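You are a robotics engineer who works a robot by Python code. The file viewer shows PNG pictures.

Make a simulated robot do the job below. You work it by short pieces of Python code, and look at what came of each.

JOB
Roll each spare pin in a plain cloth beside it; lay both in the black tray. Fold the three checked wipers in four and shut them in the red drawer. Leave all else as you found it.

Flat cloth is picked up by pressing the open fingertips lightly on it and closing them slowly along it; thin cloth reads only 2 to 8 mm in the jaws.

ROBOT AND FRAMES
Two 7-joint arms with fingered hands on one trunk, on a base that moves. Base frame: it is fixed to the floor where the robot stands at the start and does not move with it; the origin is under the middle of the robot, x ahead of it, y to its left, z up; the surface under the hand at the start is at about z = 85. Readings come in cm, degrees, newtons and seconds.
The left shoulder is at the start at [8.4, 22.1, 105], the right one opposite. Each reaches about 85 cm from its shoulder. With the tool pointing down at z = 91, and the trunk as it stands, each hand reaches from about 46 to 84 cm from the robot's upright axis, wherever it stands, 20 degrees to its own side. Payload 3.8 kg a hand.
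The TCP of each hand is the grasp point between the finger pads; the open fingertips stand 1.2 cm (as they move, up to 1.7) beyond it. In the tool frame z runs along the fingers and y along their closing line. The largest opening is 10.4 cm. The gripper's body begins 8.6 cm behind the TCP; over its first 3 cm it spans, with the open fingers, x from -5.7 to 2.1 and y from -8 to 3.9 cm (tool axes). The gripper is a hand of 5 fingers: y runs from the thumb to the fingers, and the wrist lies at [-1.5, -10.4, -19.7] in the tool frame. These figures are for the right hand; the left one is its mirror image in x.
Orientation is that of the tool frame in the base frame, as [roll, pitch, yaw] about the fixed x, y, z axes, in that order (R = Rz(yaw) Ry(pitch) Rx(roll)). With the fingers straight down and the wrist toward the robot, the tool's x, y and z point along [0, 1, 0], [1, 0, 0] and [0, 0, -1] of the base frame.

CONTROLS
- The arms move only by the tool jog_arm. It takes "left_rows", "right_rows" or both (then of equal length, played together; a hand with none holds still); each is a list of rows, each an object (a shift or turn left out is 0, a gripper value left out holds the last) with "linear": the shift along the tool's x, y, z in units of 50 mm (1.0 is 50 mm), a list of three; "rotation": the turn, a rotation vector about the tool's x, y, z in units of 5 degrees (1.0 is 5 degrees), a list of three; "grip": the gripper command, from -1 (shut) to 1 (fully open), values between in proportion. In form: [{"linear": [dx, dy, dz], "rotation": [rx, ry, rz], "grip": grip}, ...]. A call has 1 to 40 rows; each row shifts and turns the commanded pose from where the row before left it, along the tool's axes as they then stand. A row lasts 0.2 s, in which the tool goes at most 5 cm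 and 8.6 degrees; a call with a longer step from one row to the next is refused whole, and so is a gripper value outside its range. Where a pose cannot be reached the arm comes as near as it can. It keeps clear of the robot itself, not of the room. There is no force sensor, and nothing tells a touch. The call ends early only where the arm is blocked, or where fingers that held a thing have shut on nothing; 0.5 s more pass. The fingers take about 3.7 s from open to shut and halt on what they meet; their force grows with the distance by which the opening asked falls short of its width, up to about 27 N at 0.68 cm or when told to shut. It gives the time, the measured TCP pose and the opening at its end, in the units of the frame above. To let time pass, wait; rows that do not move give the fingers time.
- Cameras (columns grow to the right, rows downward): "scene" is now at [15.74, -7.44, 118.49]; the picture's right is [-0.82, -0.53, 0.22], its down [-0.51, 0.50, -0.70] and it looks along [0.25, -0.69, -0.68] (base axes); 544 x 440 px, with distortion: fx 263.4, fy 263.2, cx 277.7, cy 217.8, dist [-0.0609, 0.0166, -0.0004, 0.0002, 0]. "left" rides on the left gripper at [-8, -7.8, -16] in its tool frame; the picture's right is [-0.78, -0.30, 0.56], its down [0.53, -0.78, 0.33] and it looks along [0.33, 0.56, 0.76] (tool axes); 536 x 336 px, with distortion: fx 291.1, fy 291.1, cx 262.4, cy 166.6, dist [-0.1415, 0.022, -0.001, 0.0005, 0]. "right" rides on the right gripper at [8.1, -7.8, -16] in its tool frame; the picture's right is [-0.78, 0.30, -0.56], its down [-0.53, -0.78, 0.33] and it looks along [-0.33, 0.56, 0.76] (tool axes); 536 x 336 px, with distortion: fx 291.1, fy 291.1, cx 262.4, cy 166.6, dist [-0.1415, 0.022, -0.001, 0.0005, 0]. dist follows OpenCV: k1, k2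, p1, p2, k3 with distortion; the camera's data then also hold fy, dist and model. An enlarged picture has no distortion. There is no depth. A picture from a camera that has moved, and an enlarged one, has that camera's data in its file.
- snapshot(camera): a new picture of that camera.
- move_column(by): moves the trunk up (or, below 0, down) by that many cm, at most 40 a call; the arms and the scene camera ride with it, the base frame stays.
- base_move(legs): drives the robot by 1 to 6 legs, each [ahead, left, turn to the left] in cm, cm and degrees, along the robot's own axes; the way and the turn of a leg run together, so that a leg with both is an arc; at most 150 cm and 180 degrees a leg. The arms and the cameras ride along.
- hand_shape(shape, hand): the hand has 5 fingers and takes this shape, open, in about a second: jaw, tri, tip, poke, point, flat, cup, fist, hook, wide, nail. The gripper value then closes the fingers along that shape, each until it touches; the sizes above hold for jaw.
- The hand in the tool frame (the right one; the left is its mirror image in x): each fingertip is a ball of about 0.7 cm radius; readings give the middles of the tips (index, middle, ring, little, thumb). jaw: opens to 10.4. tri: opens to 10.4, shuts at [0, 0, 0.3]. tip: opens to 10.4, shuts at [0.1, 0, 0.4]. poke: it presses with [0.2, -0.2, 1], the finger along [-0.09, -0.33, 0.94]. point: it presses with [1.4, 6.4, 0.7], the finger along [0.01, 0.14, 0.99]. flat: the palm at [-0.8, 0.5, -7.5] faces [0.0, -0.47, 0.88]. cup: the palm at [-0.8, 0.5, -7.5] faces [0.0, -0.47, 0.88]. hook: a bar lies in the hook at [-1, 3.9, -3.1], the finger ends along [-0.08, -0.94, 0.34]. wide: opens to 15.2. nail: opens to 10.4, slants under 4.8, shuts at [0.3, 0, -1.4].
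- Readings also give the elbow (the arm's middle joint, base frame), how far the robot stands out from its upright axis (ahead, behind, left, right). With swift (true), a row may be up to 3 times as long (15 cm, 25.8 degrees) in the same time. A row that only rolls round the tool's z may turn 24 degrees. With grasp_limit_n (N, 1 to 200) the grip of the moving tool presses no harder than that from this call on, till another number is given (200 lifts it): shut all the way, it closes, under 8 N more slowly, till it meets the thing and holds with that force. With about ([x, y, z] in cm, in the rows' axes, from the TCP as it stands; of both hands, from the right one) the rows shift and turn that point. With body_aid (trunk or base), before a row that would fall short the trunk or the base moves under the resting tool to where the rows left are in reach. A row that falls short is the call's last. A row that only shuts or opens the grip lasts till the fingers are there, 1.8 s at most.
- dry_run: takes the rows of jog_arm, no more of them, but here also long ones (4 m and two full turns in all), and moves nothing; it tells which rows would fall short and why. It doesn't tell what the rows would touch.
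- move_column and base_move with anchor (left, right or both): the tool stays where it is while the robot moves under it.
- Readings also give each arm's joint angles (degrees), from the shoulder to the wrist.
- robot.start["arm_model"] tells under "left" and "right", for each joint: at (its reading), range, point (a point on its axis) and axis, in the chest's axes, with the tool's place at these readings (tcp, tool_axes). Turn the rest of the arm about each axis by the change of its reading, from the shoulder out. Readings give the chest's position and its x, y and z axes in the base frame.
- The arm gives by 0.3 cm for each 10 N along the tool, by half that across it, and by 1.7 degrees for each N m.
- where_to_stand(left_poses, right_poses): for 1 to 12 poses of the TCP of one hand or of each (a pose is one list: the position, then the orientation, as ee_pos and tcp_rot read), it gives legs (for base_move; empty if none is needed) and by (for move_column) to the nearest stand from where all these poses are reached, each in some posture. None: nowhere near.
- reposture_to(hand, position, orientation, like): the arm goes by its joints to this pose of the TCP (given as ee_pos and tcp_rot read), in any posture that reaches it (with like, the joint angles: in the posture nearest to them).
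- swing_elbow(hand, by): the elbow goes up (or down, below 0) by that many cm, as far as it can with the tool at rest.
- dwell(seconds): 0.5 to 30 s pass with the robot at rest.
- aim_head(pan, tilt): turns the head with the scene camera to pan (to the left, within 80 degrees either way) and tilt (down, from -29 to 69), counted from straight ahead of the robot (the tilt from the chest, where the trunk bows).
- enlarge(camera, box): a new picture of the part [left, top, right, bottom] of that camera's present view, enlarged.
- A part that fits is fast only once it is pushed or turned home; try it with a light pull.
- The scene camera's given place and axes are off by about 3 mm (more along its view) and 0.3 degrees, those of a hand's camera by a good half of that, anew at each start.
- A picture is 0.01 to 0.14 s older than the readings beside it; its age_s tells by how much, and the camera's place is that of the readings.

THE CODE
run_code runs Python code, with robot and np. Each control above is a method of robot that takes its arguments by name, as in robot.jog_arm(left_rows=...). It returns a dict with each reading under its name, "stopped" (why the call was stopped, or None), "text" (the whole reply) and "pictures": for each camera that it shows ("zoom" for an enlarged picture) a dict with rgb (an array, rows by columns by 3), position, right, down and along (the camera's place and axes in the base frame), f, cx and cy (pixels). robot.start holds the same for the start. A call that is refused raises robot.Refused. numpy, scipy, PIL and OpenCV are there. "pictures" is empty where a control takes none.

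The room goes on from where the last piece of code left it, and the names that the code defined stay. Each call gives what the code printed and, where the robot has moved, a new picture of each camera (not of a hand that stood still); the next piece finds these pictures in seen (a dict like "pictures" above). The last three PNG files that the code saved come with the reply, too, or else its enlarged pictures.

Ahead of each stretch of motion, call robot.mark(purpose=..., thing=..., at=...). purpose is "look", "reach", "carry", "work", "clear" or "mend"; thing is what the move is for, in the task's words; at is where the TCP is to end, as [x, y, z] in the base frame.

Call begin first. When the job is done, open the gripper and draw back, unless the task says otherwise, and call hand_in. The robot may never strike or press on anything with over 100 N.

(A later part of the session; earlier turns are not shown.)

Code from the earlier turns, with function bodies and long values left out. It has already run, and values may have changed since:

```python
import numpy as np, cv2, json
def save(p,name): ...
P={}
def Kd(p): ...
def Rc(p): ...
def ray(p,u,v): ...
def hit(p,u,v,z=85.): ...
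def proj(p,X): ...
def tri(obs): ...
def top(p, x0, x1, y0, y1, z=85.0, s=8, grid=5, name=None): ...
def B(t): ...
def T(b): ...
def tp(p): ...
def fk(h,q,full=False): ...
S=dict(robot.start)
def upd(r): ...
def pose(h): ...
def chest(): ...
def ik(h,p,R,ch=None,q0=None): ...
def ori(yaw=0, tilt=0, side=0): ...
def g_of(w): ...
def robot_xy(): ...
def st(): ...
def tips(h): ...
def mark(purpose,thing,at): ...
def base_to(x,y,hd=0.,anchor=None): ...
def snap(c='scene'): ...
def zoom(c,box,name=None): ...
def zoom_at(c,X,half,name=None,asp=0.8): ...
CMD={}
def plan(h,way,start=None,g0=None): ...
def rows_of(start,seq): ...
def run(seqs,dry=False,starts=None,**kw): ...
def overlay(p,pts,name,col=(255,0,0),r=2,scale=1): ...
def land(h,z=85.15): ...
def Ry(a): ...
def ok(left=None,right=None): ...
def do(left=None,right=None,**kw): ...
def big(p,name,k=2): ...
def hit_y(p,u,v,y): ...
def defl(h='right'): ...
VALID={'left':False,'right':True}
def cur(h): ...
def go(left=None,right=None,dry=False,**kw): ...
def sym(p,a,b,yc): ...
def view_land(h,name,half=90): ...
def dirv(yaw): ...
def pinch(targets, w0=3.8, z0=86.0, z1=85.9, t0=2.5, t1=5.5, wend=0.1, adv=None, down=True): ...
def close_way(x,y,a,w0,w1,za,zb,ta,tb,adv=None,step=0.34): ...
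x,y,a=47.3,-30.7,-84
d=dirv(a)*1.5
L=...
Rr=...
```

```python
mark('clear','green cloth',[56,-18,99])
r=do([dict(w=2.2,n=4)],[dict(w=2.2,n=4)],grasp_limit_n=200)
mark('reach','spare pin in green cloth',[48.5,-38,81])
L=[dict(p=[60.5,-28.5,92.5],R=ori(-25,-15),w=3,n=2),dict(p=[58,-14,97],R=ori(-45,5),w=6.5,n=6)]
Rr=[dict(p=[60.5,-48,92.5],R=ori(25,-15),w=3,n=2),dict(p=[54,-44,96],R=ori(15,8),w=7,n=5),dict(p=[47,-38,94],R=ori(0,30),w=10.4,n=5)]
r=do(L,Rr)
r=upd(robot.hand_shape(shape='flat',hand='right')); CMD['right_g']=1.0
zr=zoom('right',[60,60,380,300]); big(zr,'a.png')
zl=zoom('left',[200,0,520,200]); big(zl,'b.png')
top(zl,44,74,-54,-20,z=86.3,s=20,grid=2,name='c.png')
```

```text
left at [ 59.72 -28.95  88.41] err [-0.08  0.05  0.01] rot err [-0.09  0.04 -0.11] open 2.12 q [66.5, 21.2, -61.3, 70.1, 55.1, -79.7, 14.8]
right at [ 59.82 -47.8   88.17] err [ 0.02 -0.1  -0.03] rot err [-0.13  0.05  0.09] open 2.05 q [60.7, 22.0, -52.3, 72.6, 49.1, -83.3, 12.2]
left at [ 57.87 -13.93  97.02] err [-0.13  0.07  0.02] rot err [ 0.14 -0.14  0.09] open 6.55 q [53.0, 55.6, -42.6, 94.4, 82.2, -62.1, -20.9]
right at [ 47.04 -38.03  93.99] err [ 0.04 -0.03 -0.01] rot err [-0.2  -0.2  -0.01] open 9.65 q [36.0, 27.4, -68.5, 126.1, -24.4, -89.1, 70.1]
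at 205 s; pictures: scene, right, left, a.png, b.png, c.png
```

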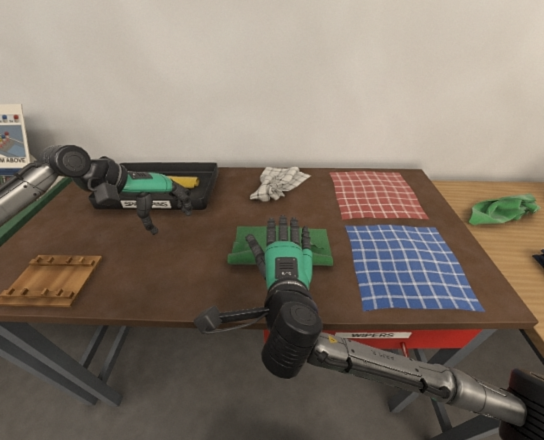

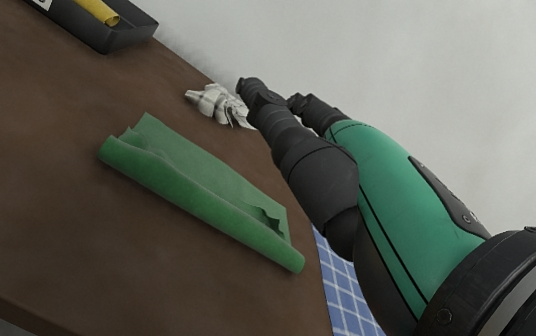

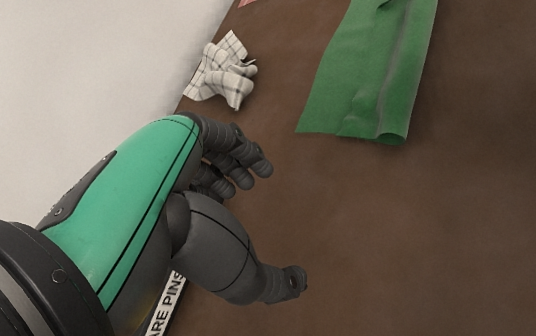

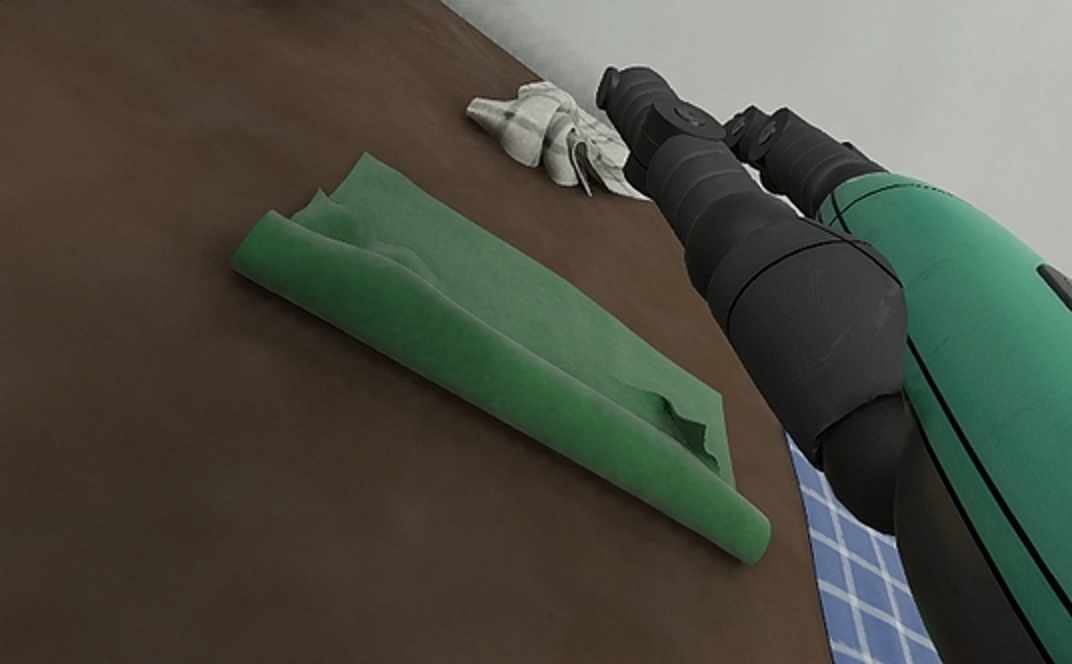

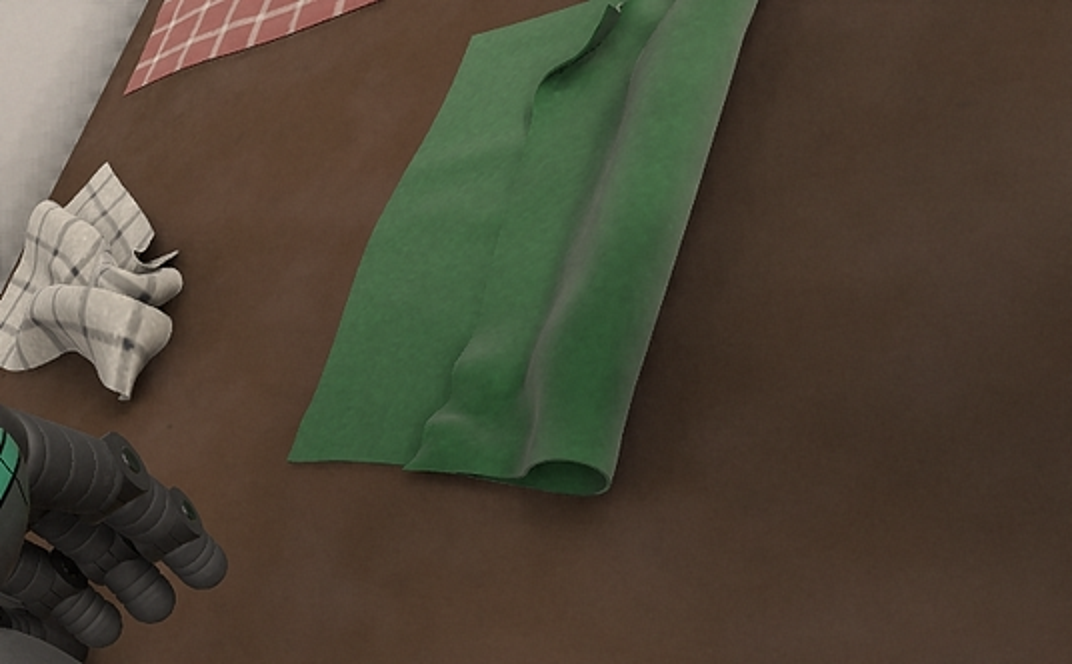

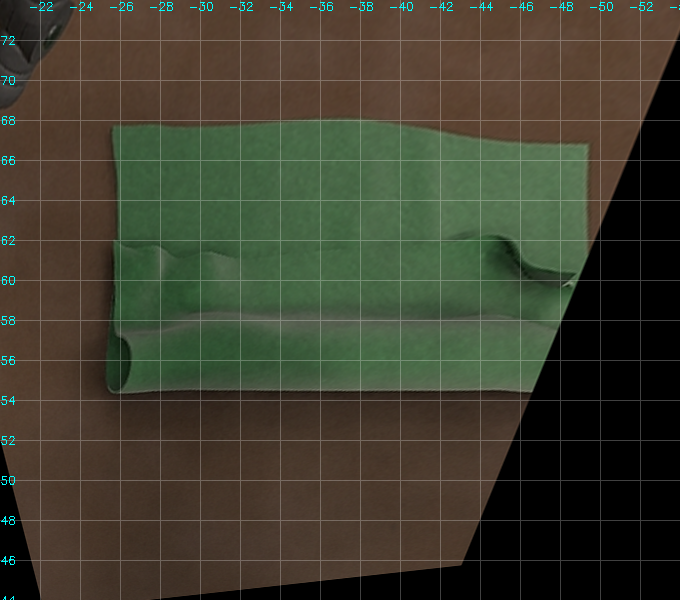

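```python
r=do(right=[dict(p=[49.8,-37.4,82.5],R=ori(0,30),v=3.5),dict(p=[49.8,-37.4,80.75],n=3)]); print(defl())
mark('work','spare pin in green cloth',[62,-37.4,80.9])
r=do(right=[dict(p=[56.5,-37.4,80.72],n=7),dict(p=[62,-37.4,80.95],R=ori(1,30),n=5)]); print(defl())
r=do(right=[dict(p=[62,-37.6,83.6],n=2),dict(p=[58.5,-38,84.3],R=ori(0,30),n=2),dict(p=[55.8,-38.3,83.2],R=ori(-2,30),n=2)])
zl=zoom('left',[200,0,520,200]); big(zl,'b.png')
zs=zoom_at('scene',[62,-37.6,87],60); top(zs,48,76,-56,-18,z=86.4,s=20,grid=2,name='a.png')
```

```text
right at [ 49.85 -37.45  81.03] err [ 0.05 -0.05  0.28] rot err [ 0.2  -0.8  -0.11] open 0.0 q [31.5, 25.1, -73.9, 104.2, -34.8, -72.9, 85.1]
[ 0.13  0.19  0.   -0.52  0.04]
right at [ 61.97 -37.45  81.07] err [-0.03 -0.05  0.12] rot err [ 0.31 -0.39 -0.01] open 0.0 q [42.7, 17.8, -69.4, 82.4, -25.5, -57.8, 83.3]
[-0.04  0.19 -0.03 -0.04  0.01]
right at [ 55.95 -38.32  83.2 ] err [ 0.15 -0.02  0.  ] rot err [-0.1   0.    0.09] open 0.0 q [37.7, 22.9, -69.8, 98.1, -27.1, -70.1, 81.6]
at 213 s; pictures: scene, right, b.png, a.png
```

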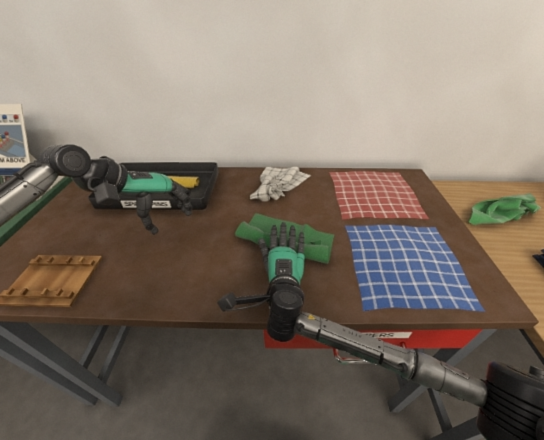

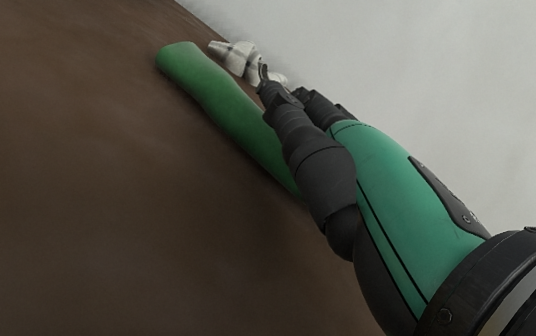

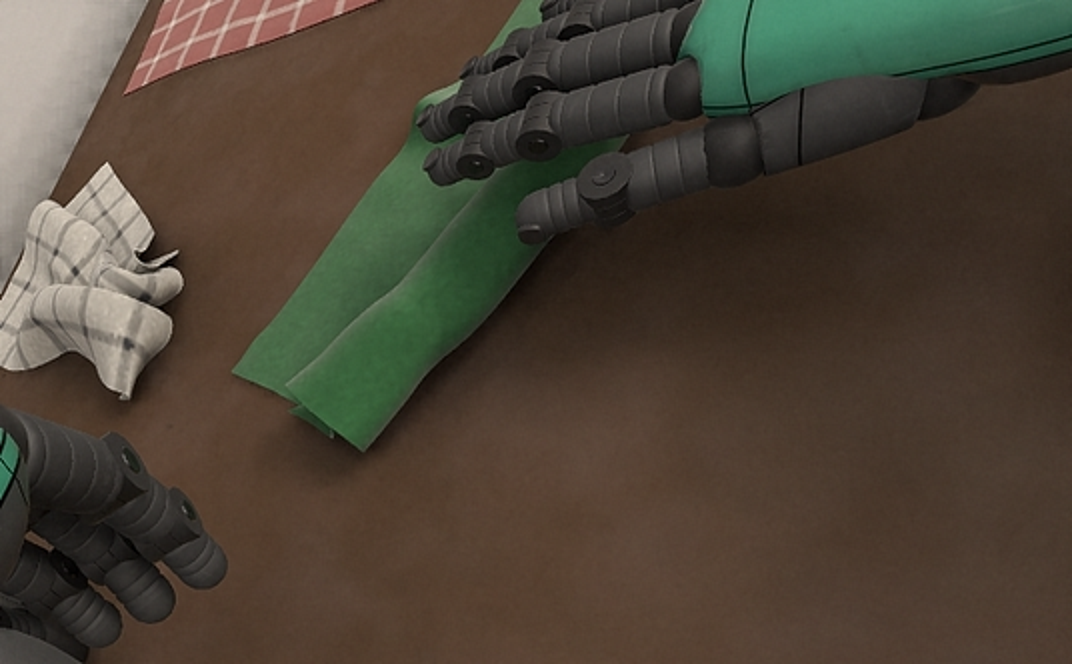

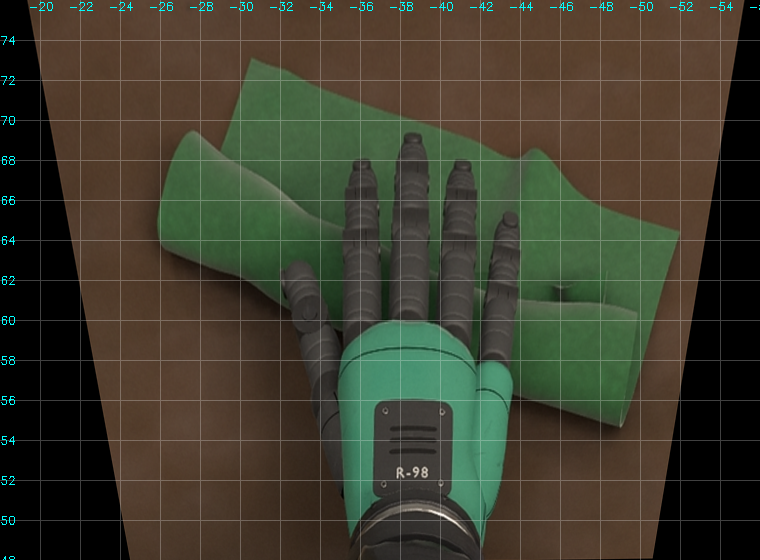

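```python
def stroke(c,a,length,z=80.9,lat=0.,back=6.5,da=0,lift=True,n=None):
    d=dirv(a); nn=dirv(a+90); s=np.array(c)-back*d+lat*nn; e=s+length*d
    way=[dict(p=[*s,82.8],R=ori(a,30),v=2.5),dict(p=[*s,z],n=2),dict(p=[*e,z+0.1],R=ori(a+da,30),n=n or int(length))]
    r=do(right=way); print(defl()); return s,e
mark('work','spare pin in green cloth',[65,-41,81])
s,e=stroke((61,-38.2),-22,7,z=80.85,lat=-1.0)
zl=zoom('left',[200,0,520,200]); big(zl,'b.png')
zs=zoom_at('scene',[64,-37.6,87],60); top(zs,50,78,-58,-20,z=86.4,s=20,grid=2,name='a.png')
```

```text
right at [ 61.23 -39.35  81.28] err [ 0.14 -0.04  0.33] rot err [ 0.35 -0.47  0.09] open 0.0 q [40.6, 6.6, -65.1, 74.2, -32.7, -78.8, 89.8]
[-0.04  0.19 -0.03  0.22  0.15]
at 217 s; pictures: scene, right, b.png, a.png
```

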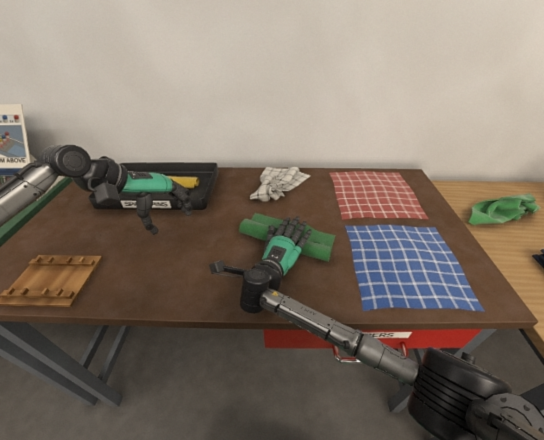

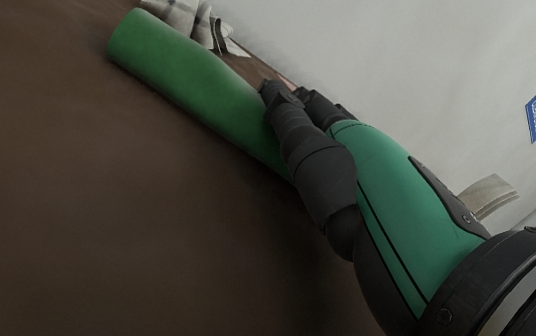

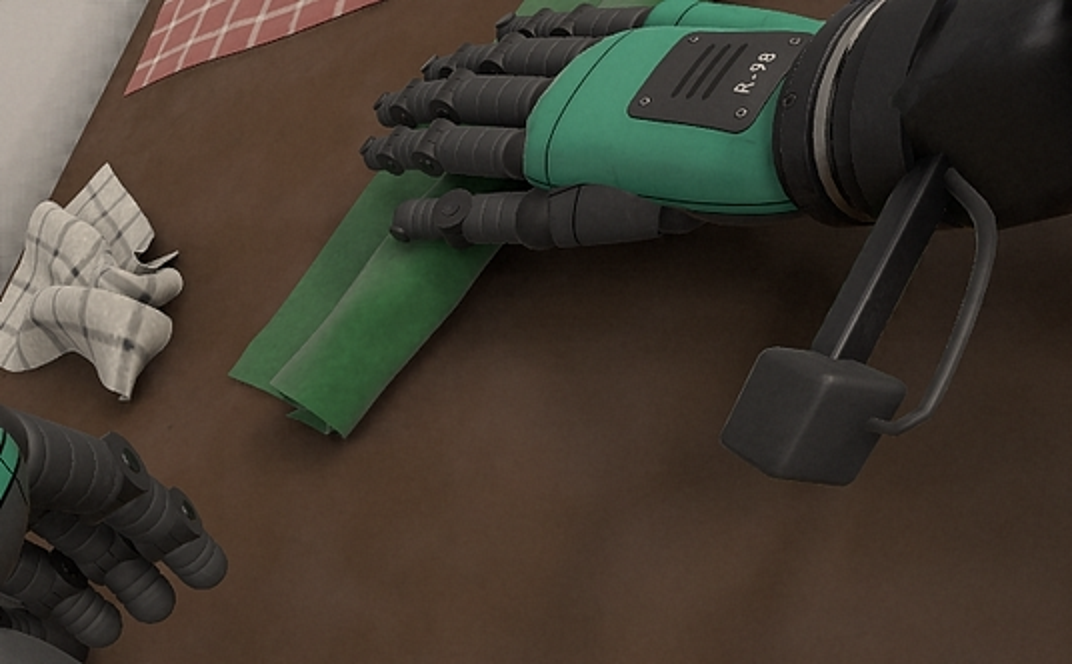

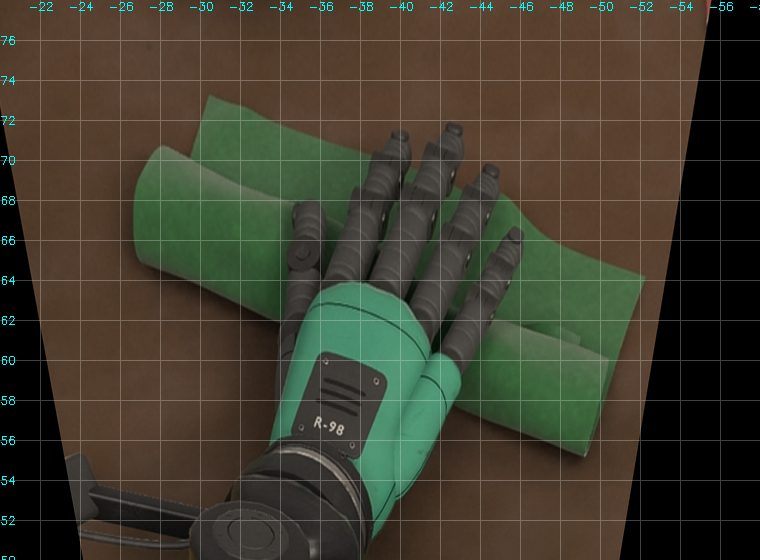

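```python
e2=e+4.5*dirv(-22)
r=do(right=[dict(p=[*(e+0.8*dirv(-22)),80.75],n=1),dict(p=[*e2,80.8],n=4)]); print(defl())
zl=zoom('left',[200,0,520,200]); big(zl,'b.png')
zs=zoom_at('scene',[64,-37.6,87],60); top(zs,50,78,-58,-20,z=86.4,s=20,grid=2,name='a.png')
```

```text
right at [ 65.46 -41.09  81.5 ] err [ 0.2  -0.09  0.7 ] rot err [ 0.96 -0.82 -0.02] open 0.0 q [44.9, 5.7, -63.7, 66.1, -30.1, -72.4, 90.8]
[-0.04  0.19 -0.03  0.22 -0.08]
at 220 s; pictures: scene, right, b.png, a.png
```

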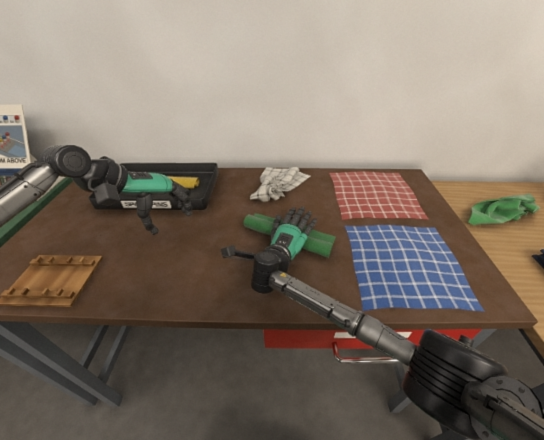

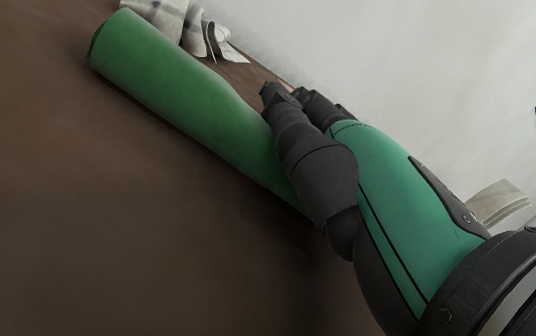

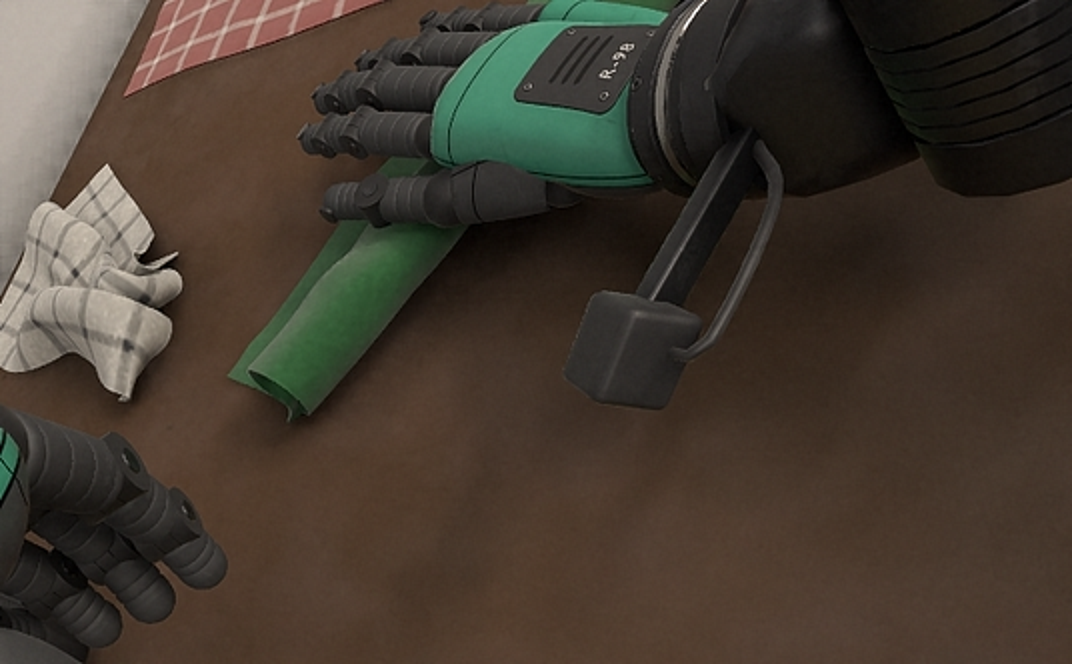

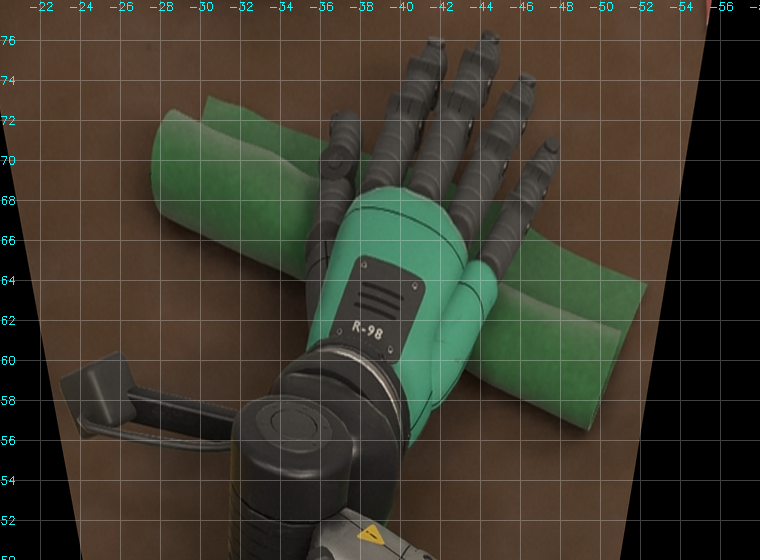

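```python
r=do(right=[dict(p=[*e2,83.6],n=2),dict(p=[*(e2-3.5*dirv(-22)),84.3],R=ori(-24,30),n=2)])
zs=zoom_at('scene',[64,-37.6,87],60); top(zs,50,78,-58,-20,z=86.4,s=20,grid=2,name='c.png')
s,e=stroke((63.9,-39.8),-24,11,z=80.9,lat=-0.5,back=6.8,da=3)
zl=zoom('left',[200,0,520,200]); big(zl,'b.png')
zs=zoom_at('scene',[66,-39,87],60); top(zs,52,80,-60,-22,z=86.4,s=20,grid=2,name='a.png')
```

```text
right at [ 62.16 -39.72  84.28] err [ 0.14 -0.03 -0.02] rot err [0.13 0.05 0.09] open 0.0 q [42.7, 6.1, -63.1, 76.0, -30.8, -82.2, 86.2]
right at [ 67.65 -42.05  81.2 ] err [ 0.12 -0.09  0.2 ] rot err [ 0.26 -0.42 -0.31] open 9.61 q [47.0, 4.9, -62.8, 60.9, -29.5, -68.2, 90.2]
[-0.09  0.19  0.01 -0.02  0.17]
at 225 s; pictures: scene, right, c.png, b.png, a.png
```

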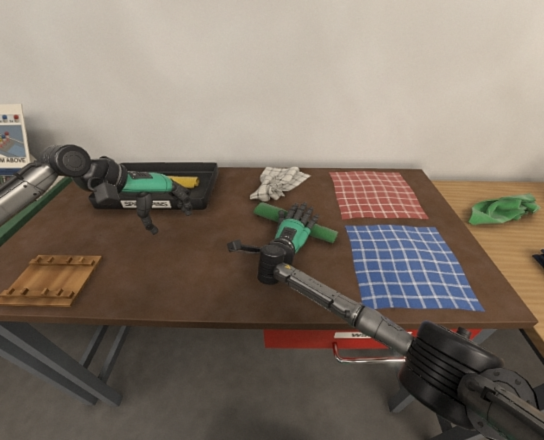

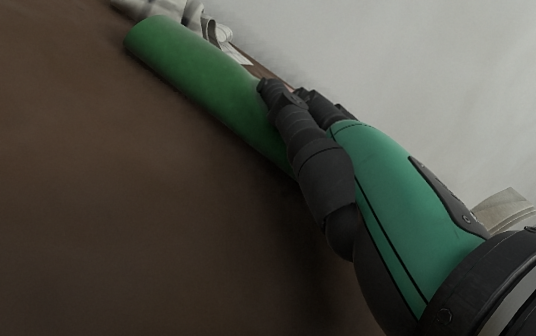

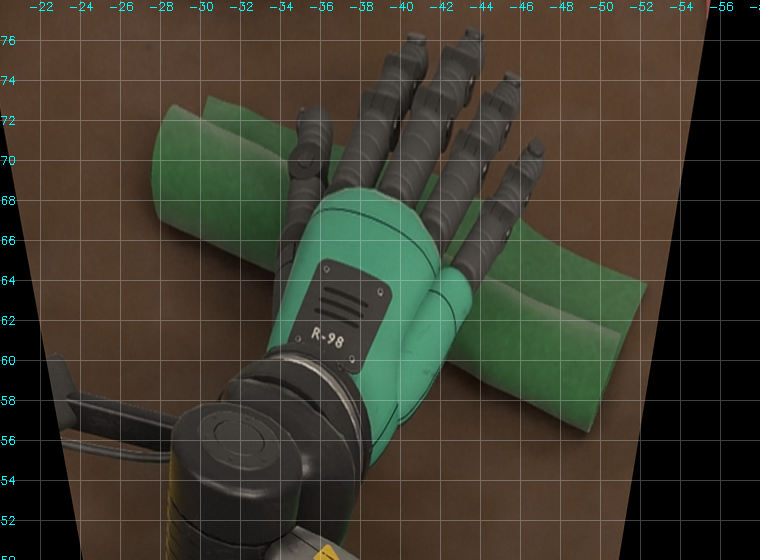

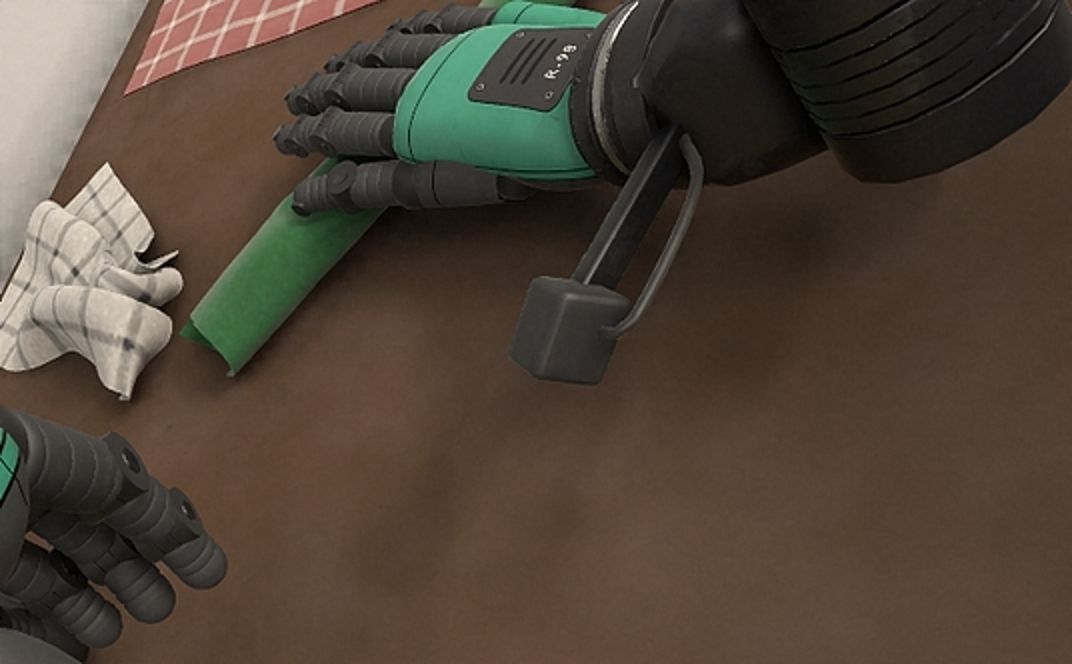

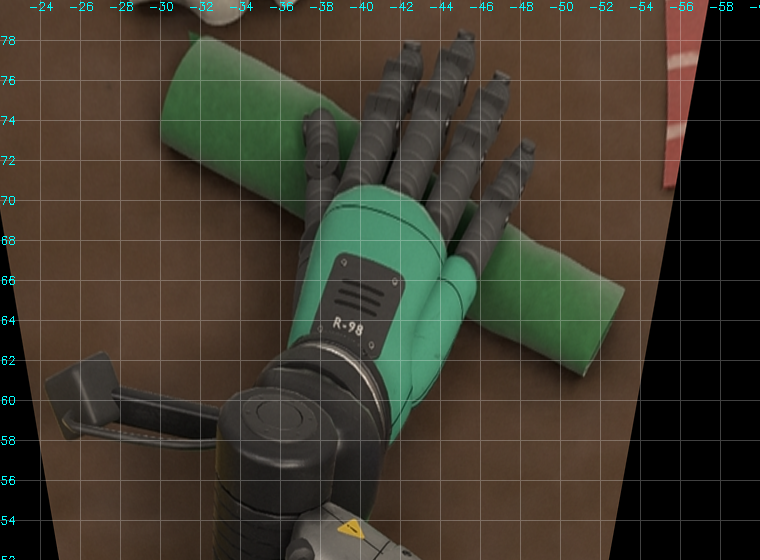

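```python
mark('reach','green roll',[69.3,-42.2,86.1])
Rr=[dict(p=[*e,84],n=2),dict(p=[62,-47,94],R=ori(-5,22),n=4),dict(p=[52,-64,100],R=ori(25,8),n=7)]
L=[dict(n=4),dict(p=[66,-32,96],R=ori(-33,3),n=6),dict(p=[68.5,-40,93.5],R=ori(-30,1),w=6.6,n=3)]
r=do(L,Rr)
r=upd(robot.hand_shape(shape='jaw',hand='right')); CMD['right_g']=1.0
zs=zoom_at('scene',[68,-41,87],60); top(zs,54,82,-60,-22,z=86.4,s=20,grid=2,name='a.png')
top(snap('left'),54,82,-60,-22,z=86.4,s=20,grid=2,name='b.png'); big(zoom('right',[60,0,330,170]),'c.png')
```

```text
left at [ 68.4  -39.87  93.48] err [-0.1   0.13 -0.02] rot err [-0.09  0.05 -0.11] open 6.55 q [71.4, 6.7, -59.1, 55.5, 48.8, -60.2, 10.2]
right at [ 52.11 -64.   100.04] err [0.11 0.   0.04] rot err [ 0.14  0.18 -0.01] open 9.61 q [40.5, 78.3, -36.1, 119.1, 71.6, -50.9, 14.8]
at 230 s; pictures: scene, right, left, a.png, b.png, c.png
```

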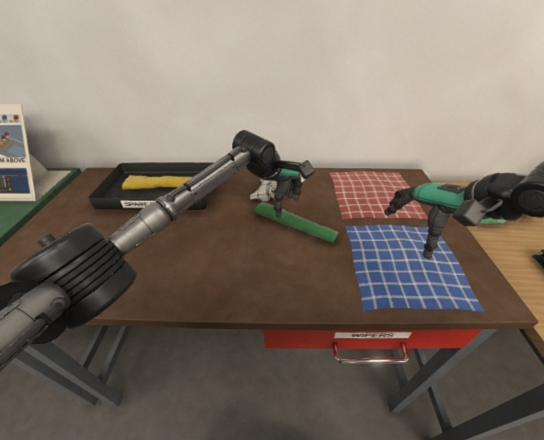

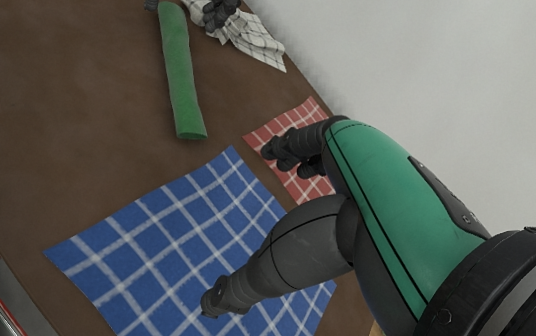

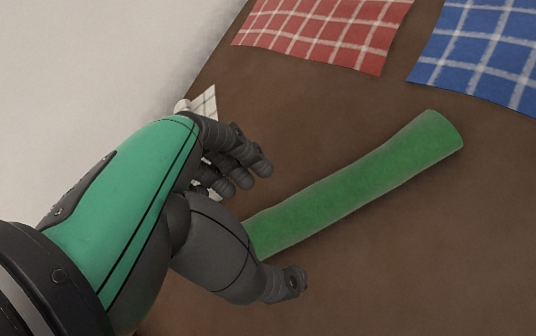

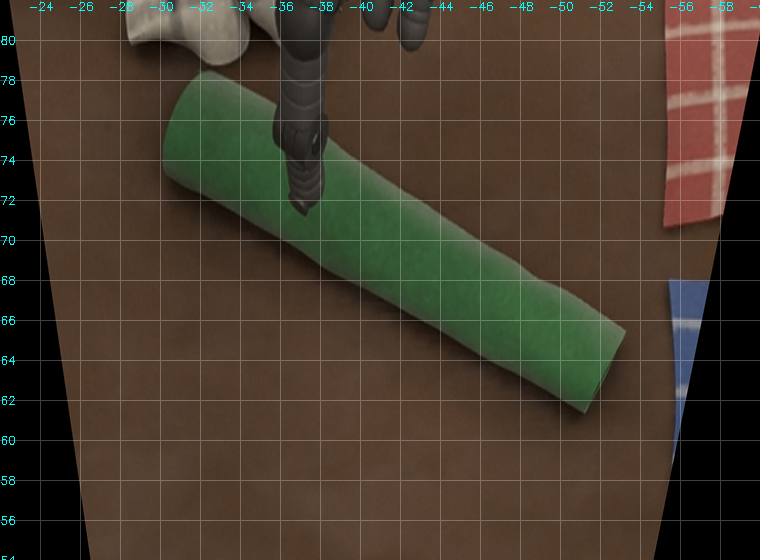

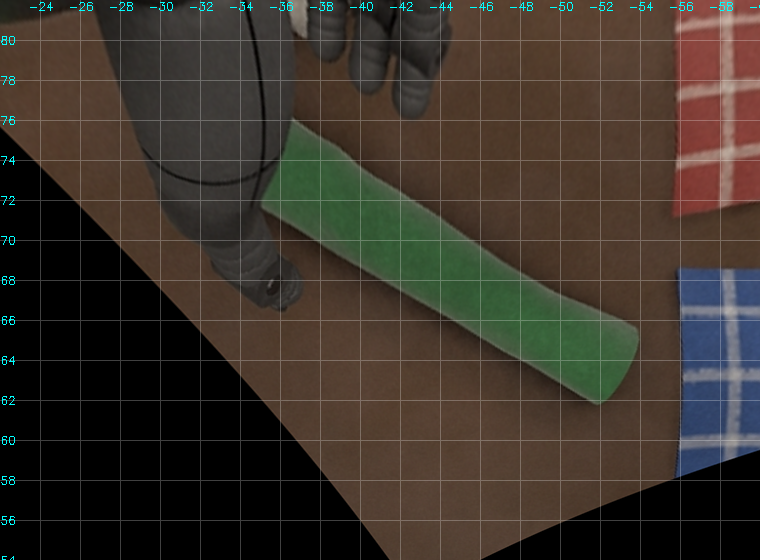

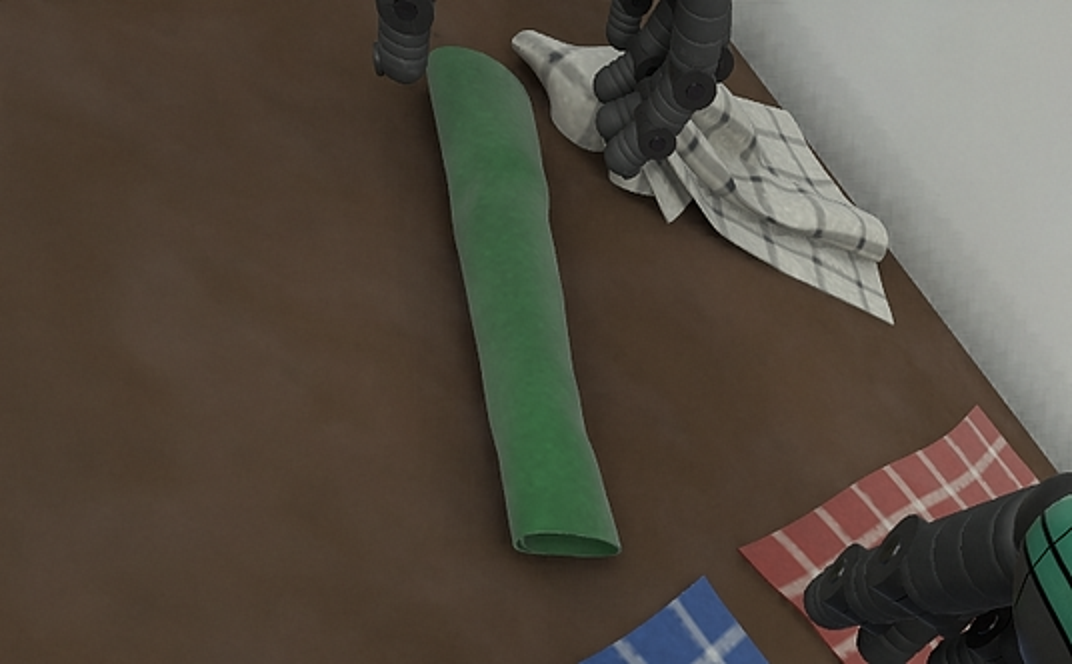

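```python
r=do(left=[dict(p=[69.7,-42.1,89],R=ori(-30,2),n=2),dict(p=[69.7,-42.1,86.6],w=6.0,n=2),dict(p=[69.7,-42.1,85.95],n=2)])
print(tips('left'))
r=do(left=[dict(w=3.2,n=5),dict(w=0,n=1)]); print(S['left_fingertips'])
mark('carry','green roll',[83,2,86.4])
r=do(left=[dict(p=[69.5,-42.0,87.5],n=3),dict(n=2)]); print(S['left_fingertips'])
big(zoom_at('scene',[69,-41,87],55),'b.png')
```

```text
left at [ 69.63 -42.09  86.13] err [-0.07  0.01  0.18] rot err [-0.16  0.32 -0.11] open 5.94 q [69.0, -2.7, -59.4, 36.9, 47.9, -47.8, 3.8]
[[ 72.48 -44.38  85.74]
 [ 73.41 -42.98  85.79]
 [ 74.28 -41.63  86.19]
 [ 75.17 -40.34  87.46]
 [ 66.4  -40.32  85.75]]
left at [ 69.61 -41.95  85.93] err [-0.09  0.15 -0.02] rot err [ 0.05  0.09 -0.11] open 2.63 q [68.7, -2.4, -59.6, 37.7, 47.5, -47.7, 4.3]
[[-0.61, 2.24, 0.33], [1.12, 1.98, 0.28], [2.76, 2.1, -0.01], [4.22, 2.05, -1.17], [-0.16, -1.52, 0.12]]
left at [ 69.38 -42.01  87.53] err [-0.12 -0.01  0.03] rot err [-0.   -0.   -0.11] open 2.27 q [68.8, -0.3, -59.5, 42.7, 46.5, -50.5, 6.6]
[[-0.63, 2.28, 0.4], [1.17, 2.13, 0.38], [2.71, 2.01, -0.01], [4.29, 1.75, -1.16], [-0.27, -1.36, 0.2]]
at 236 s; pictures: scene, left, b.png
```

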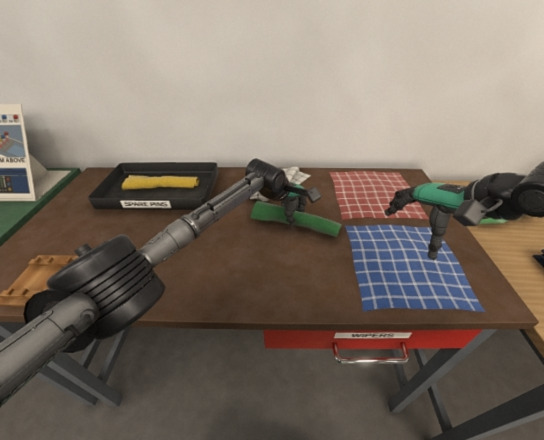

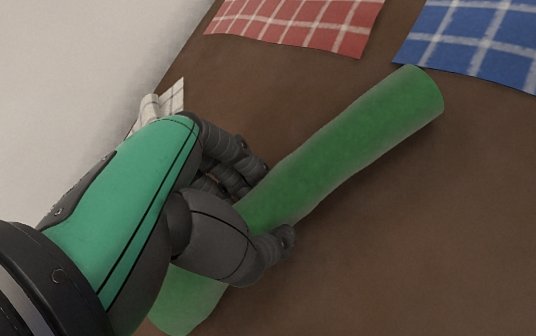

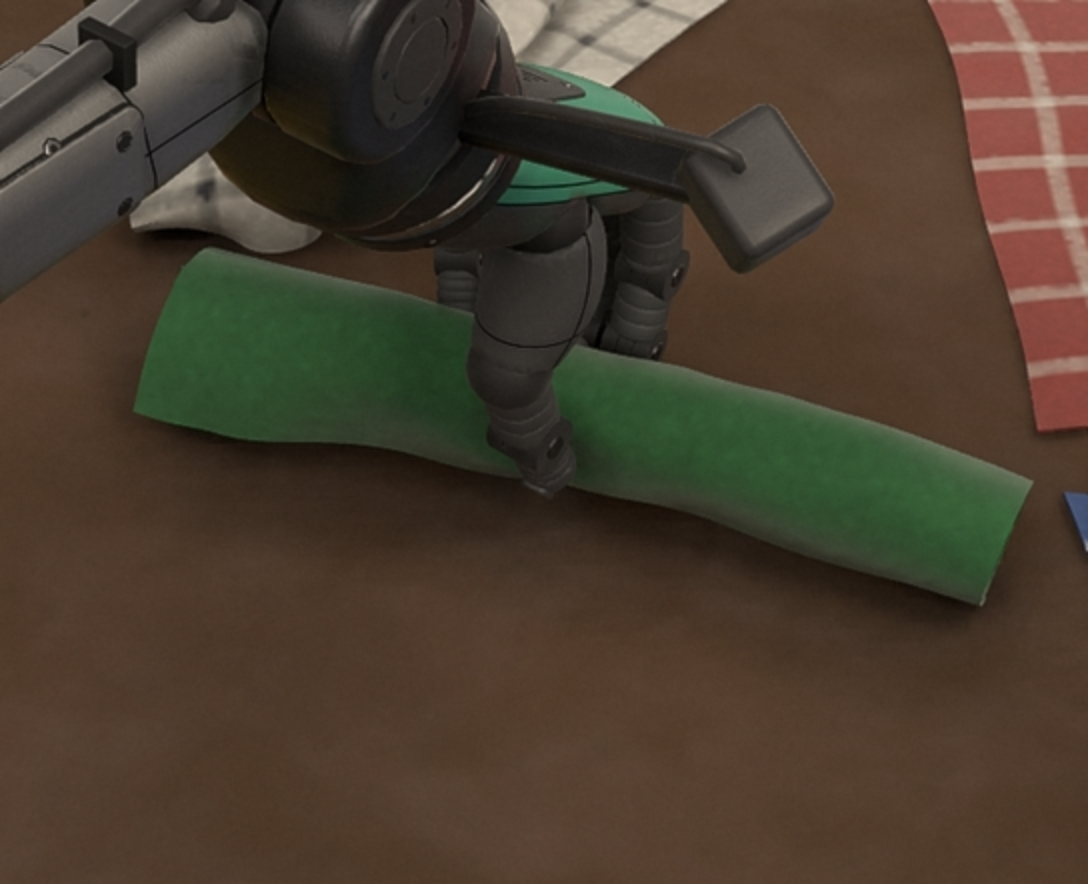

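```python
r=do(left=[dict(p=[69.3,-41.5,90],n=2),dict(p=[69,-34,94.5],R=ori(-22,3),n=4),dict(p=[71.5,-18,94.5],R=ori(-10,4),n=7)]); print(S['left_fingertips'])
t0=S['t']; r=base_to(13,-18.5); VALID['left']=VALID['right']=False; st(); print(S['t']-t0)
zs=zoom_at('scene',[84,2,90],100); big(zs,'b.png')
top(snap('left'),70,104,-22,26,z=86.6,s=16,grid=2,name='c.png')
```

```text
left at [ 71.37 -17.85  94.45] err [-0.13  0.15 -0.05] rot err [-0.06  0.21 -0.11] open 2.23 q [67.1, 30.4, -53.5, 66.7, 48.1, -59.5, 17.6]
[[-0.43, 2.23, 0.44], [1.17, 2.13, 0.38], [2.71, 2.01, -0.01], [4.29, 1.75, -1.16], [-0.27, -1.36, 0.2]]
t 247.4 stop None base [ 12.65 -18.58  -0.31] chest [ 12.56 -18.56 120.93]
left [82.51 -0.11 94.44] y [ 0.98 -0.2   0.07] z [ 0.06 -0.01 -1.  ] open 2.23 q [67.2, 30.3, -53.5, 66.7, 48.0, -59.6, 17.6]
right [ 62.32 -45.76  99.97] y [0.91 0.4  0.14] z [ 0.12  0.06 -0.99] open 9.94 q [40.6, 78.2, -36.1, 119.1, 71.5, -50.9, 14.9]
7.800000000000011
at 248 s; pictures: scene, right, left, b.png, c.png
```

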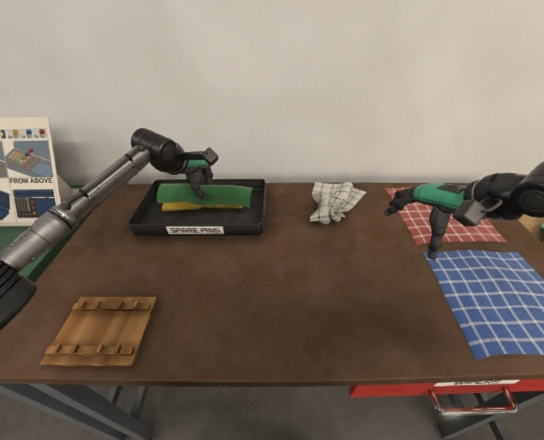

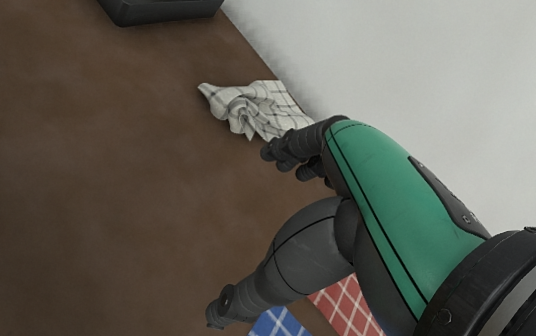

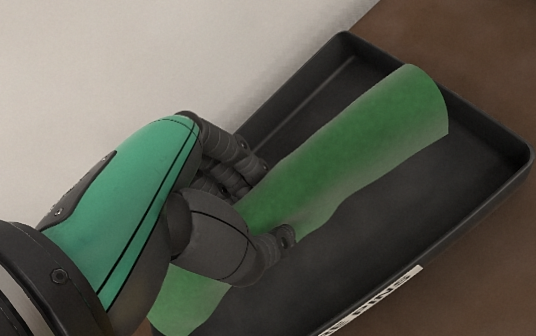

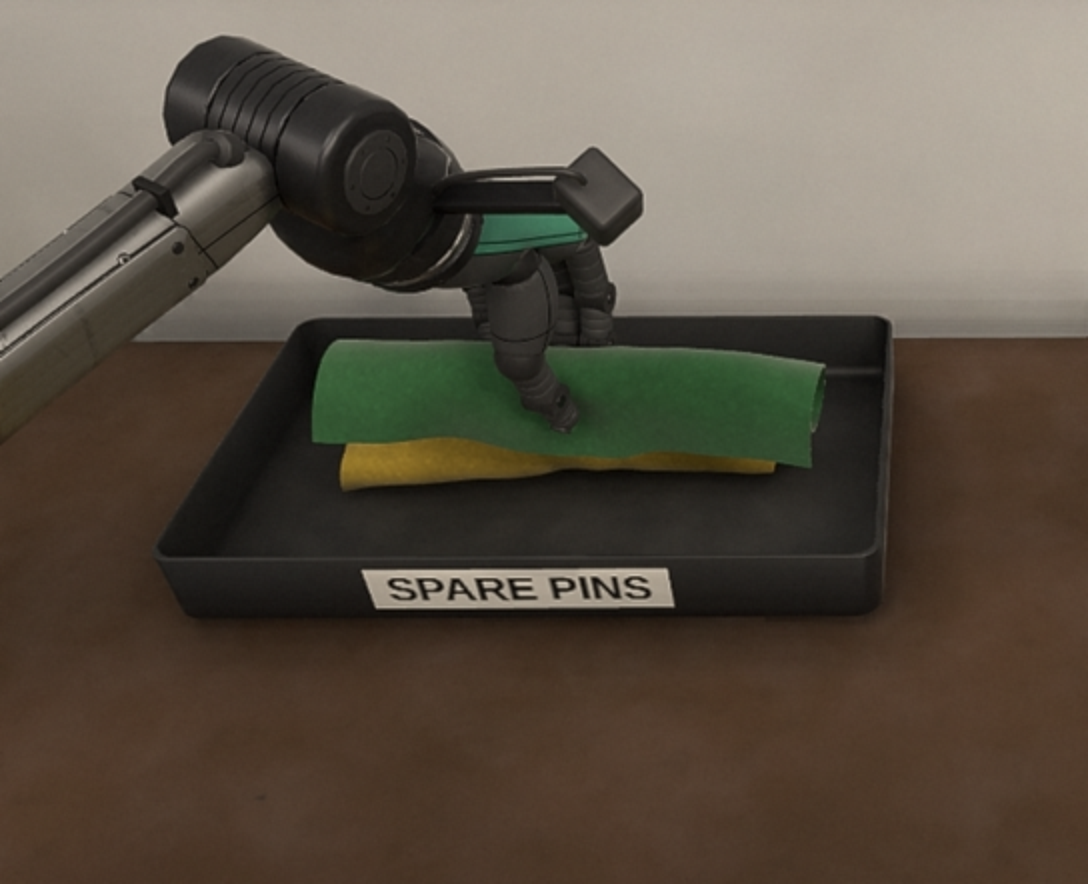

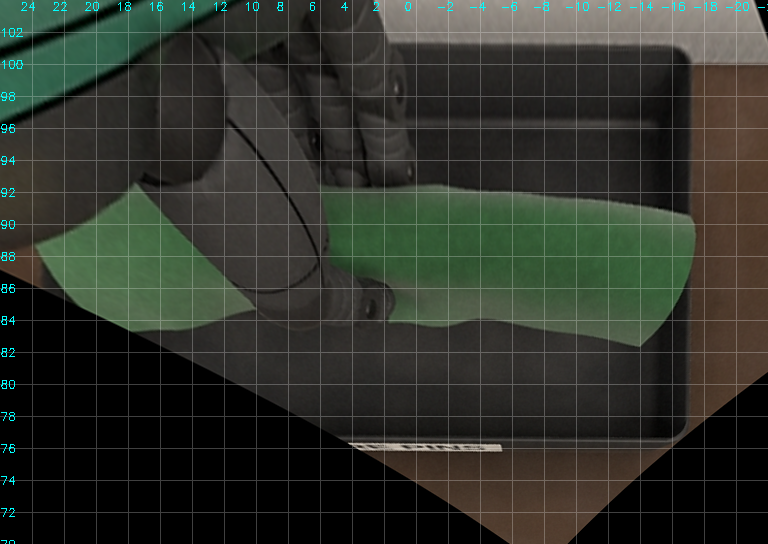

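```python
r=do(left=[dict(p=[85.2,2.0,91],R=ori(-9,3),n=3),dict(p=[83.8,2.0,88],R=ori(-9,0),n=3),dict(p=[82.9,2.0,86.9],R=ori(-9,-2),n=2),dict(p=[82.7,2.0,86.35],n=2)])
print(tips('left'))
zs=zoom_at('scene',[84,2,88],85); big(zs,'b.png')
```

```text
left at [82.66  2.05 86.49] err [-0.04  0.05  0.14] rot err [-0.05 -0.3  -0.11] open 2.23 q [65.0, 24.9, -54.0, 52.1, 48.6, -54.9, 12.2]
[[84.78  1.27 85.98]
 [84.94  2.87 86.05]
 [84.96  4.39 86.43]
 [85.1   6.   87.6 ]
 [81.27  2.   86.33]]
at 254 s; pictures: scene, left, b.png
```

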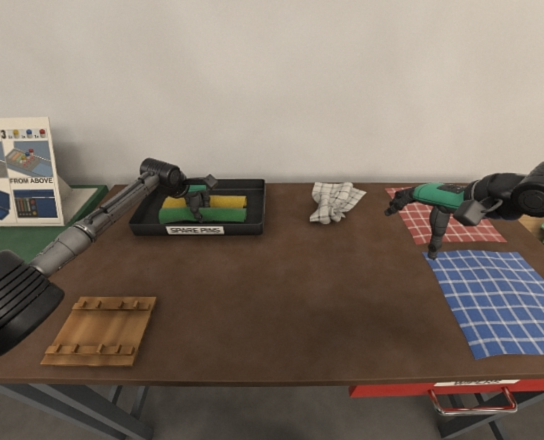

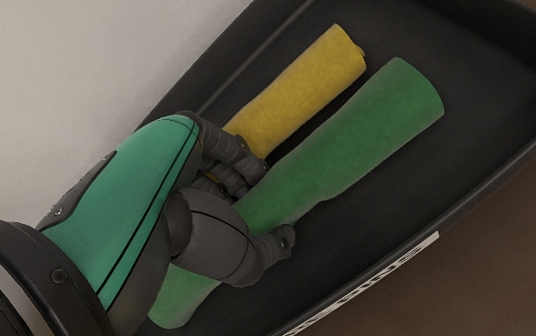

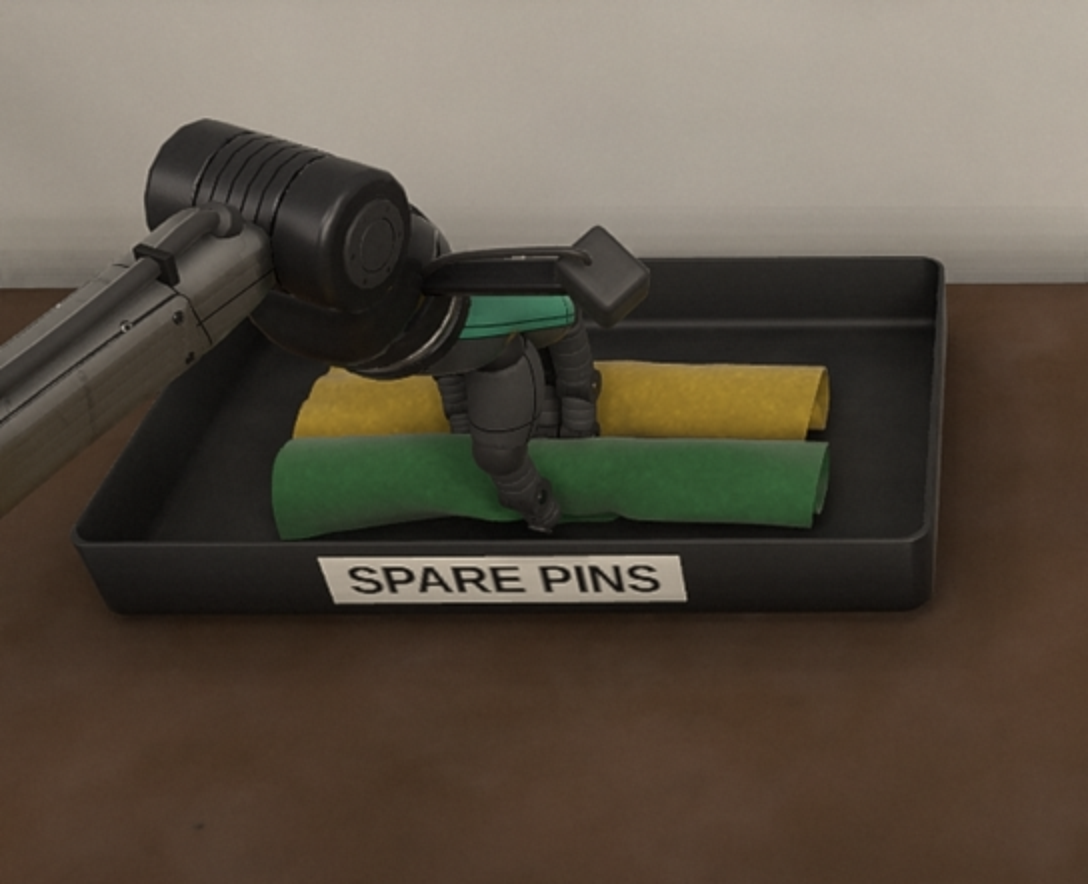

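```python
mark('clear','green roll',[80,-4,98])
r=do(left=[dict(w=2.4,n=1),dict(p=[82.8,2,86.4],w=4.2,n=6),dict(p=[82.9,2,88.5],w=4.6,n=2),dict(p=[82.5,1.5,94],R=ori(-12,0),n=2),dict(p=[76,-6,98],R=ori(-25,5),w=4,n=4)])
zs=zoom_at('scene',[84,2,88],85); big(zs,'b.png')
P['w_s']=zoom_at('scene',[91,-38,87],45); big(P['w_s'],'a.png')
P['w_r']=zoom('right',[185,60,325,160]); big(P['w_r'],'c.png')
```

```text
left at [75.89 -5.97 98.08] err [-0.11  0.03  0.08] rot err [ 0.09 -0.04  0.09] open 4.0 q [63.6, 35.8, -51.6, 86.7, 52.7, -64.9, 15.0]
at 259 s; pictures: scene, left, b.png, a.png, c.png
```

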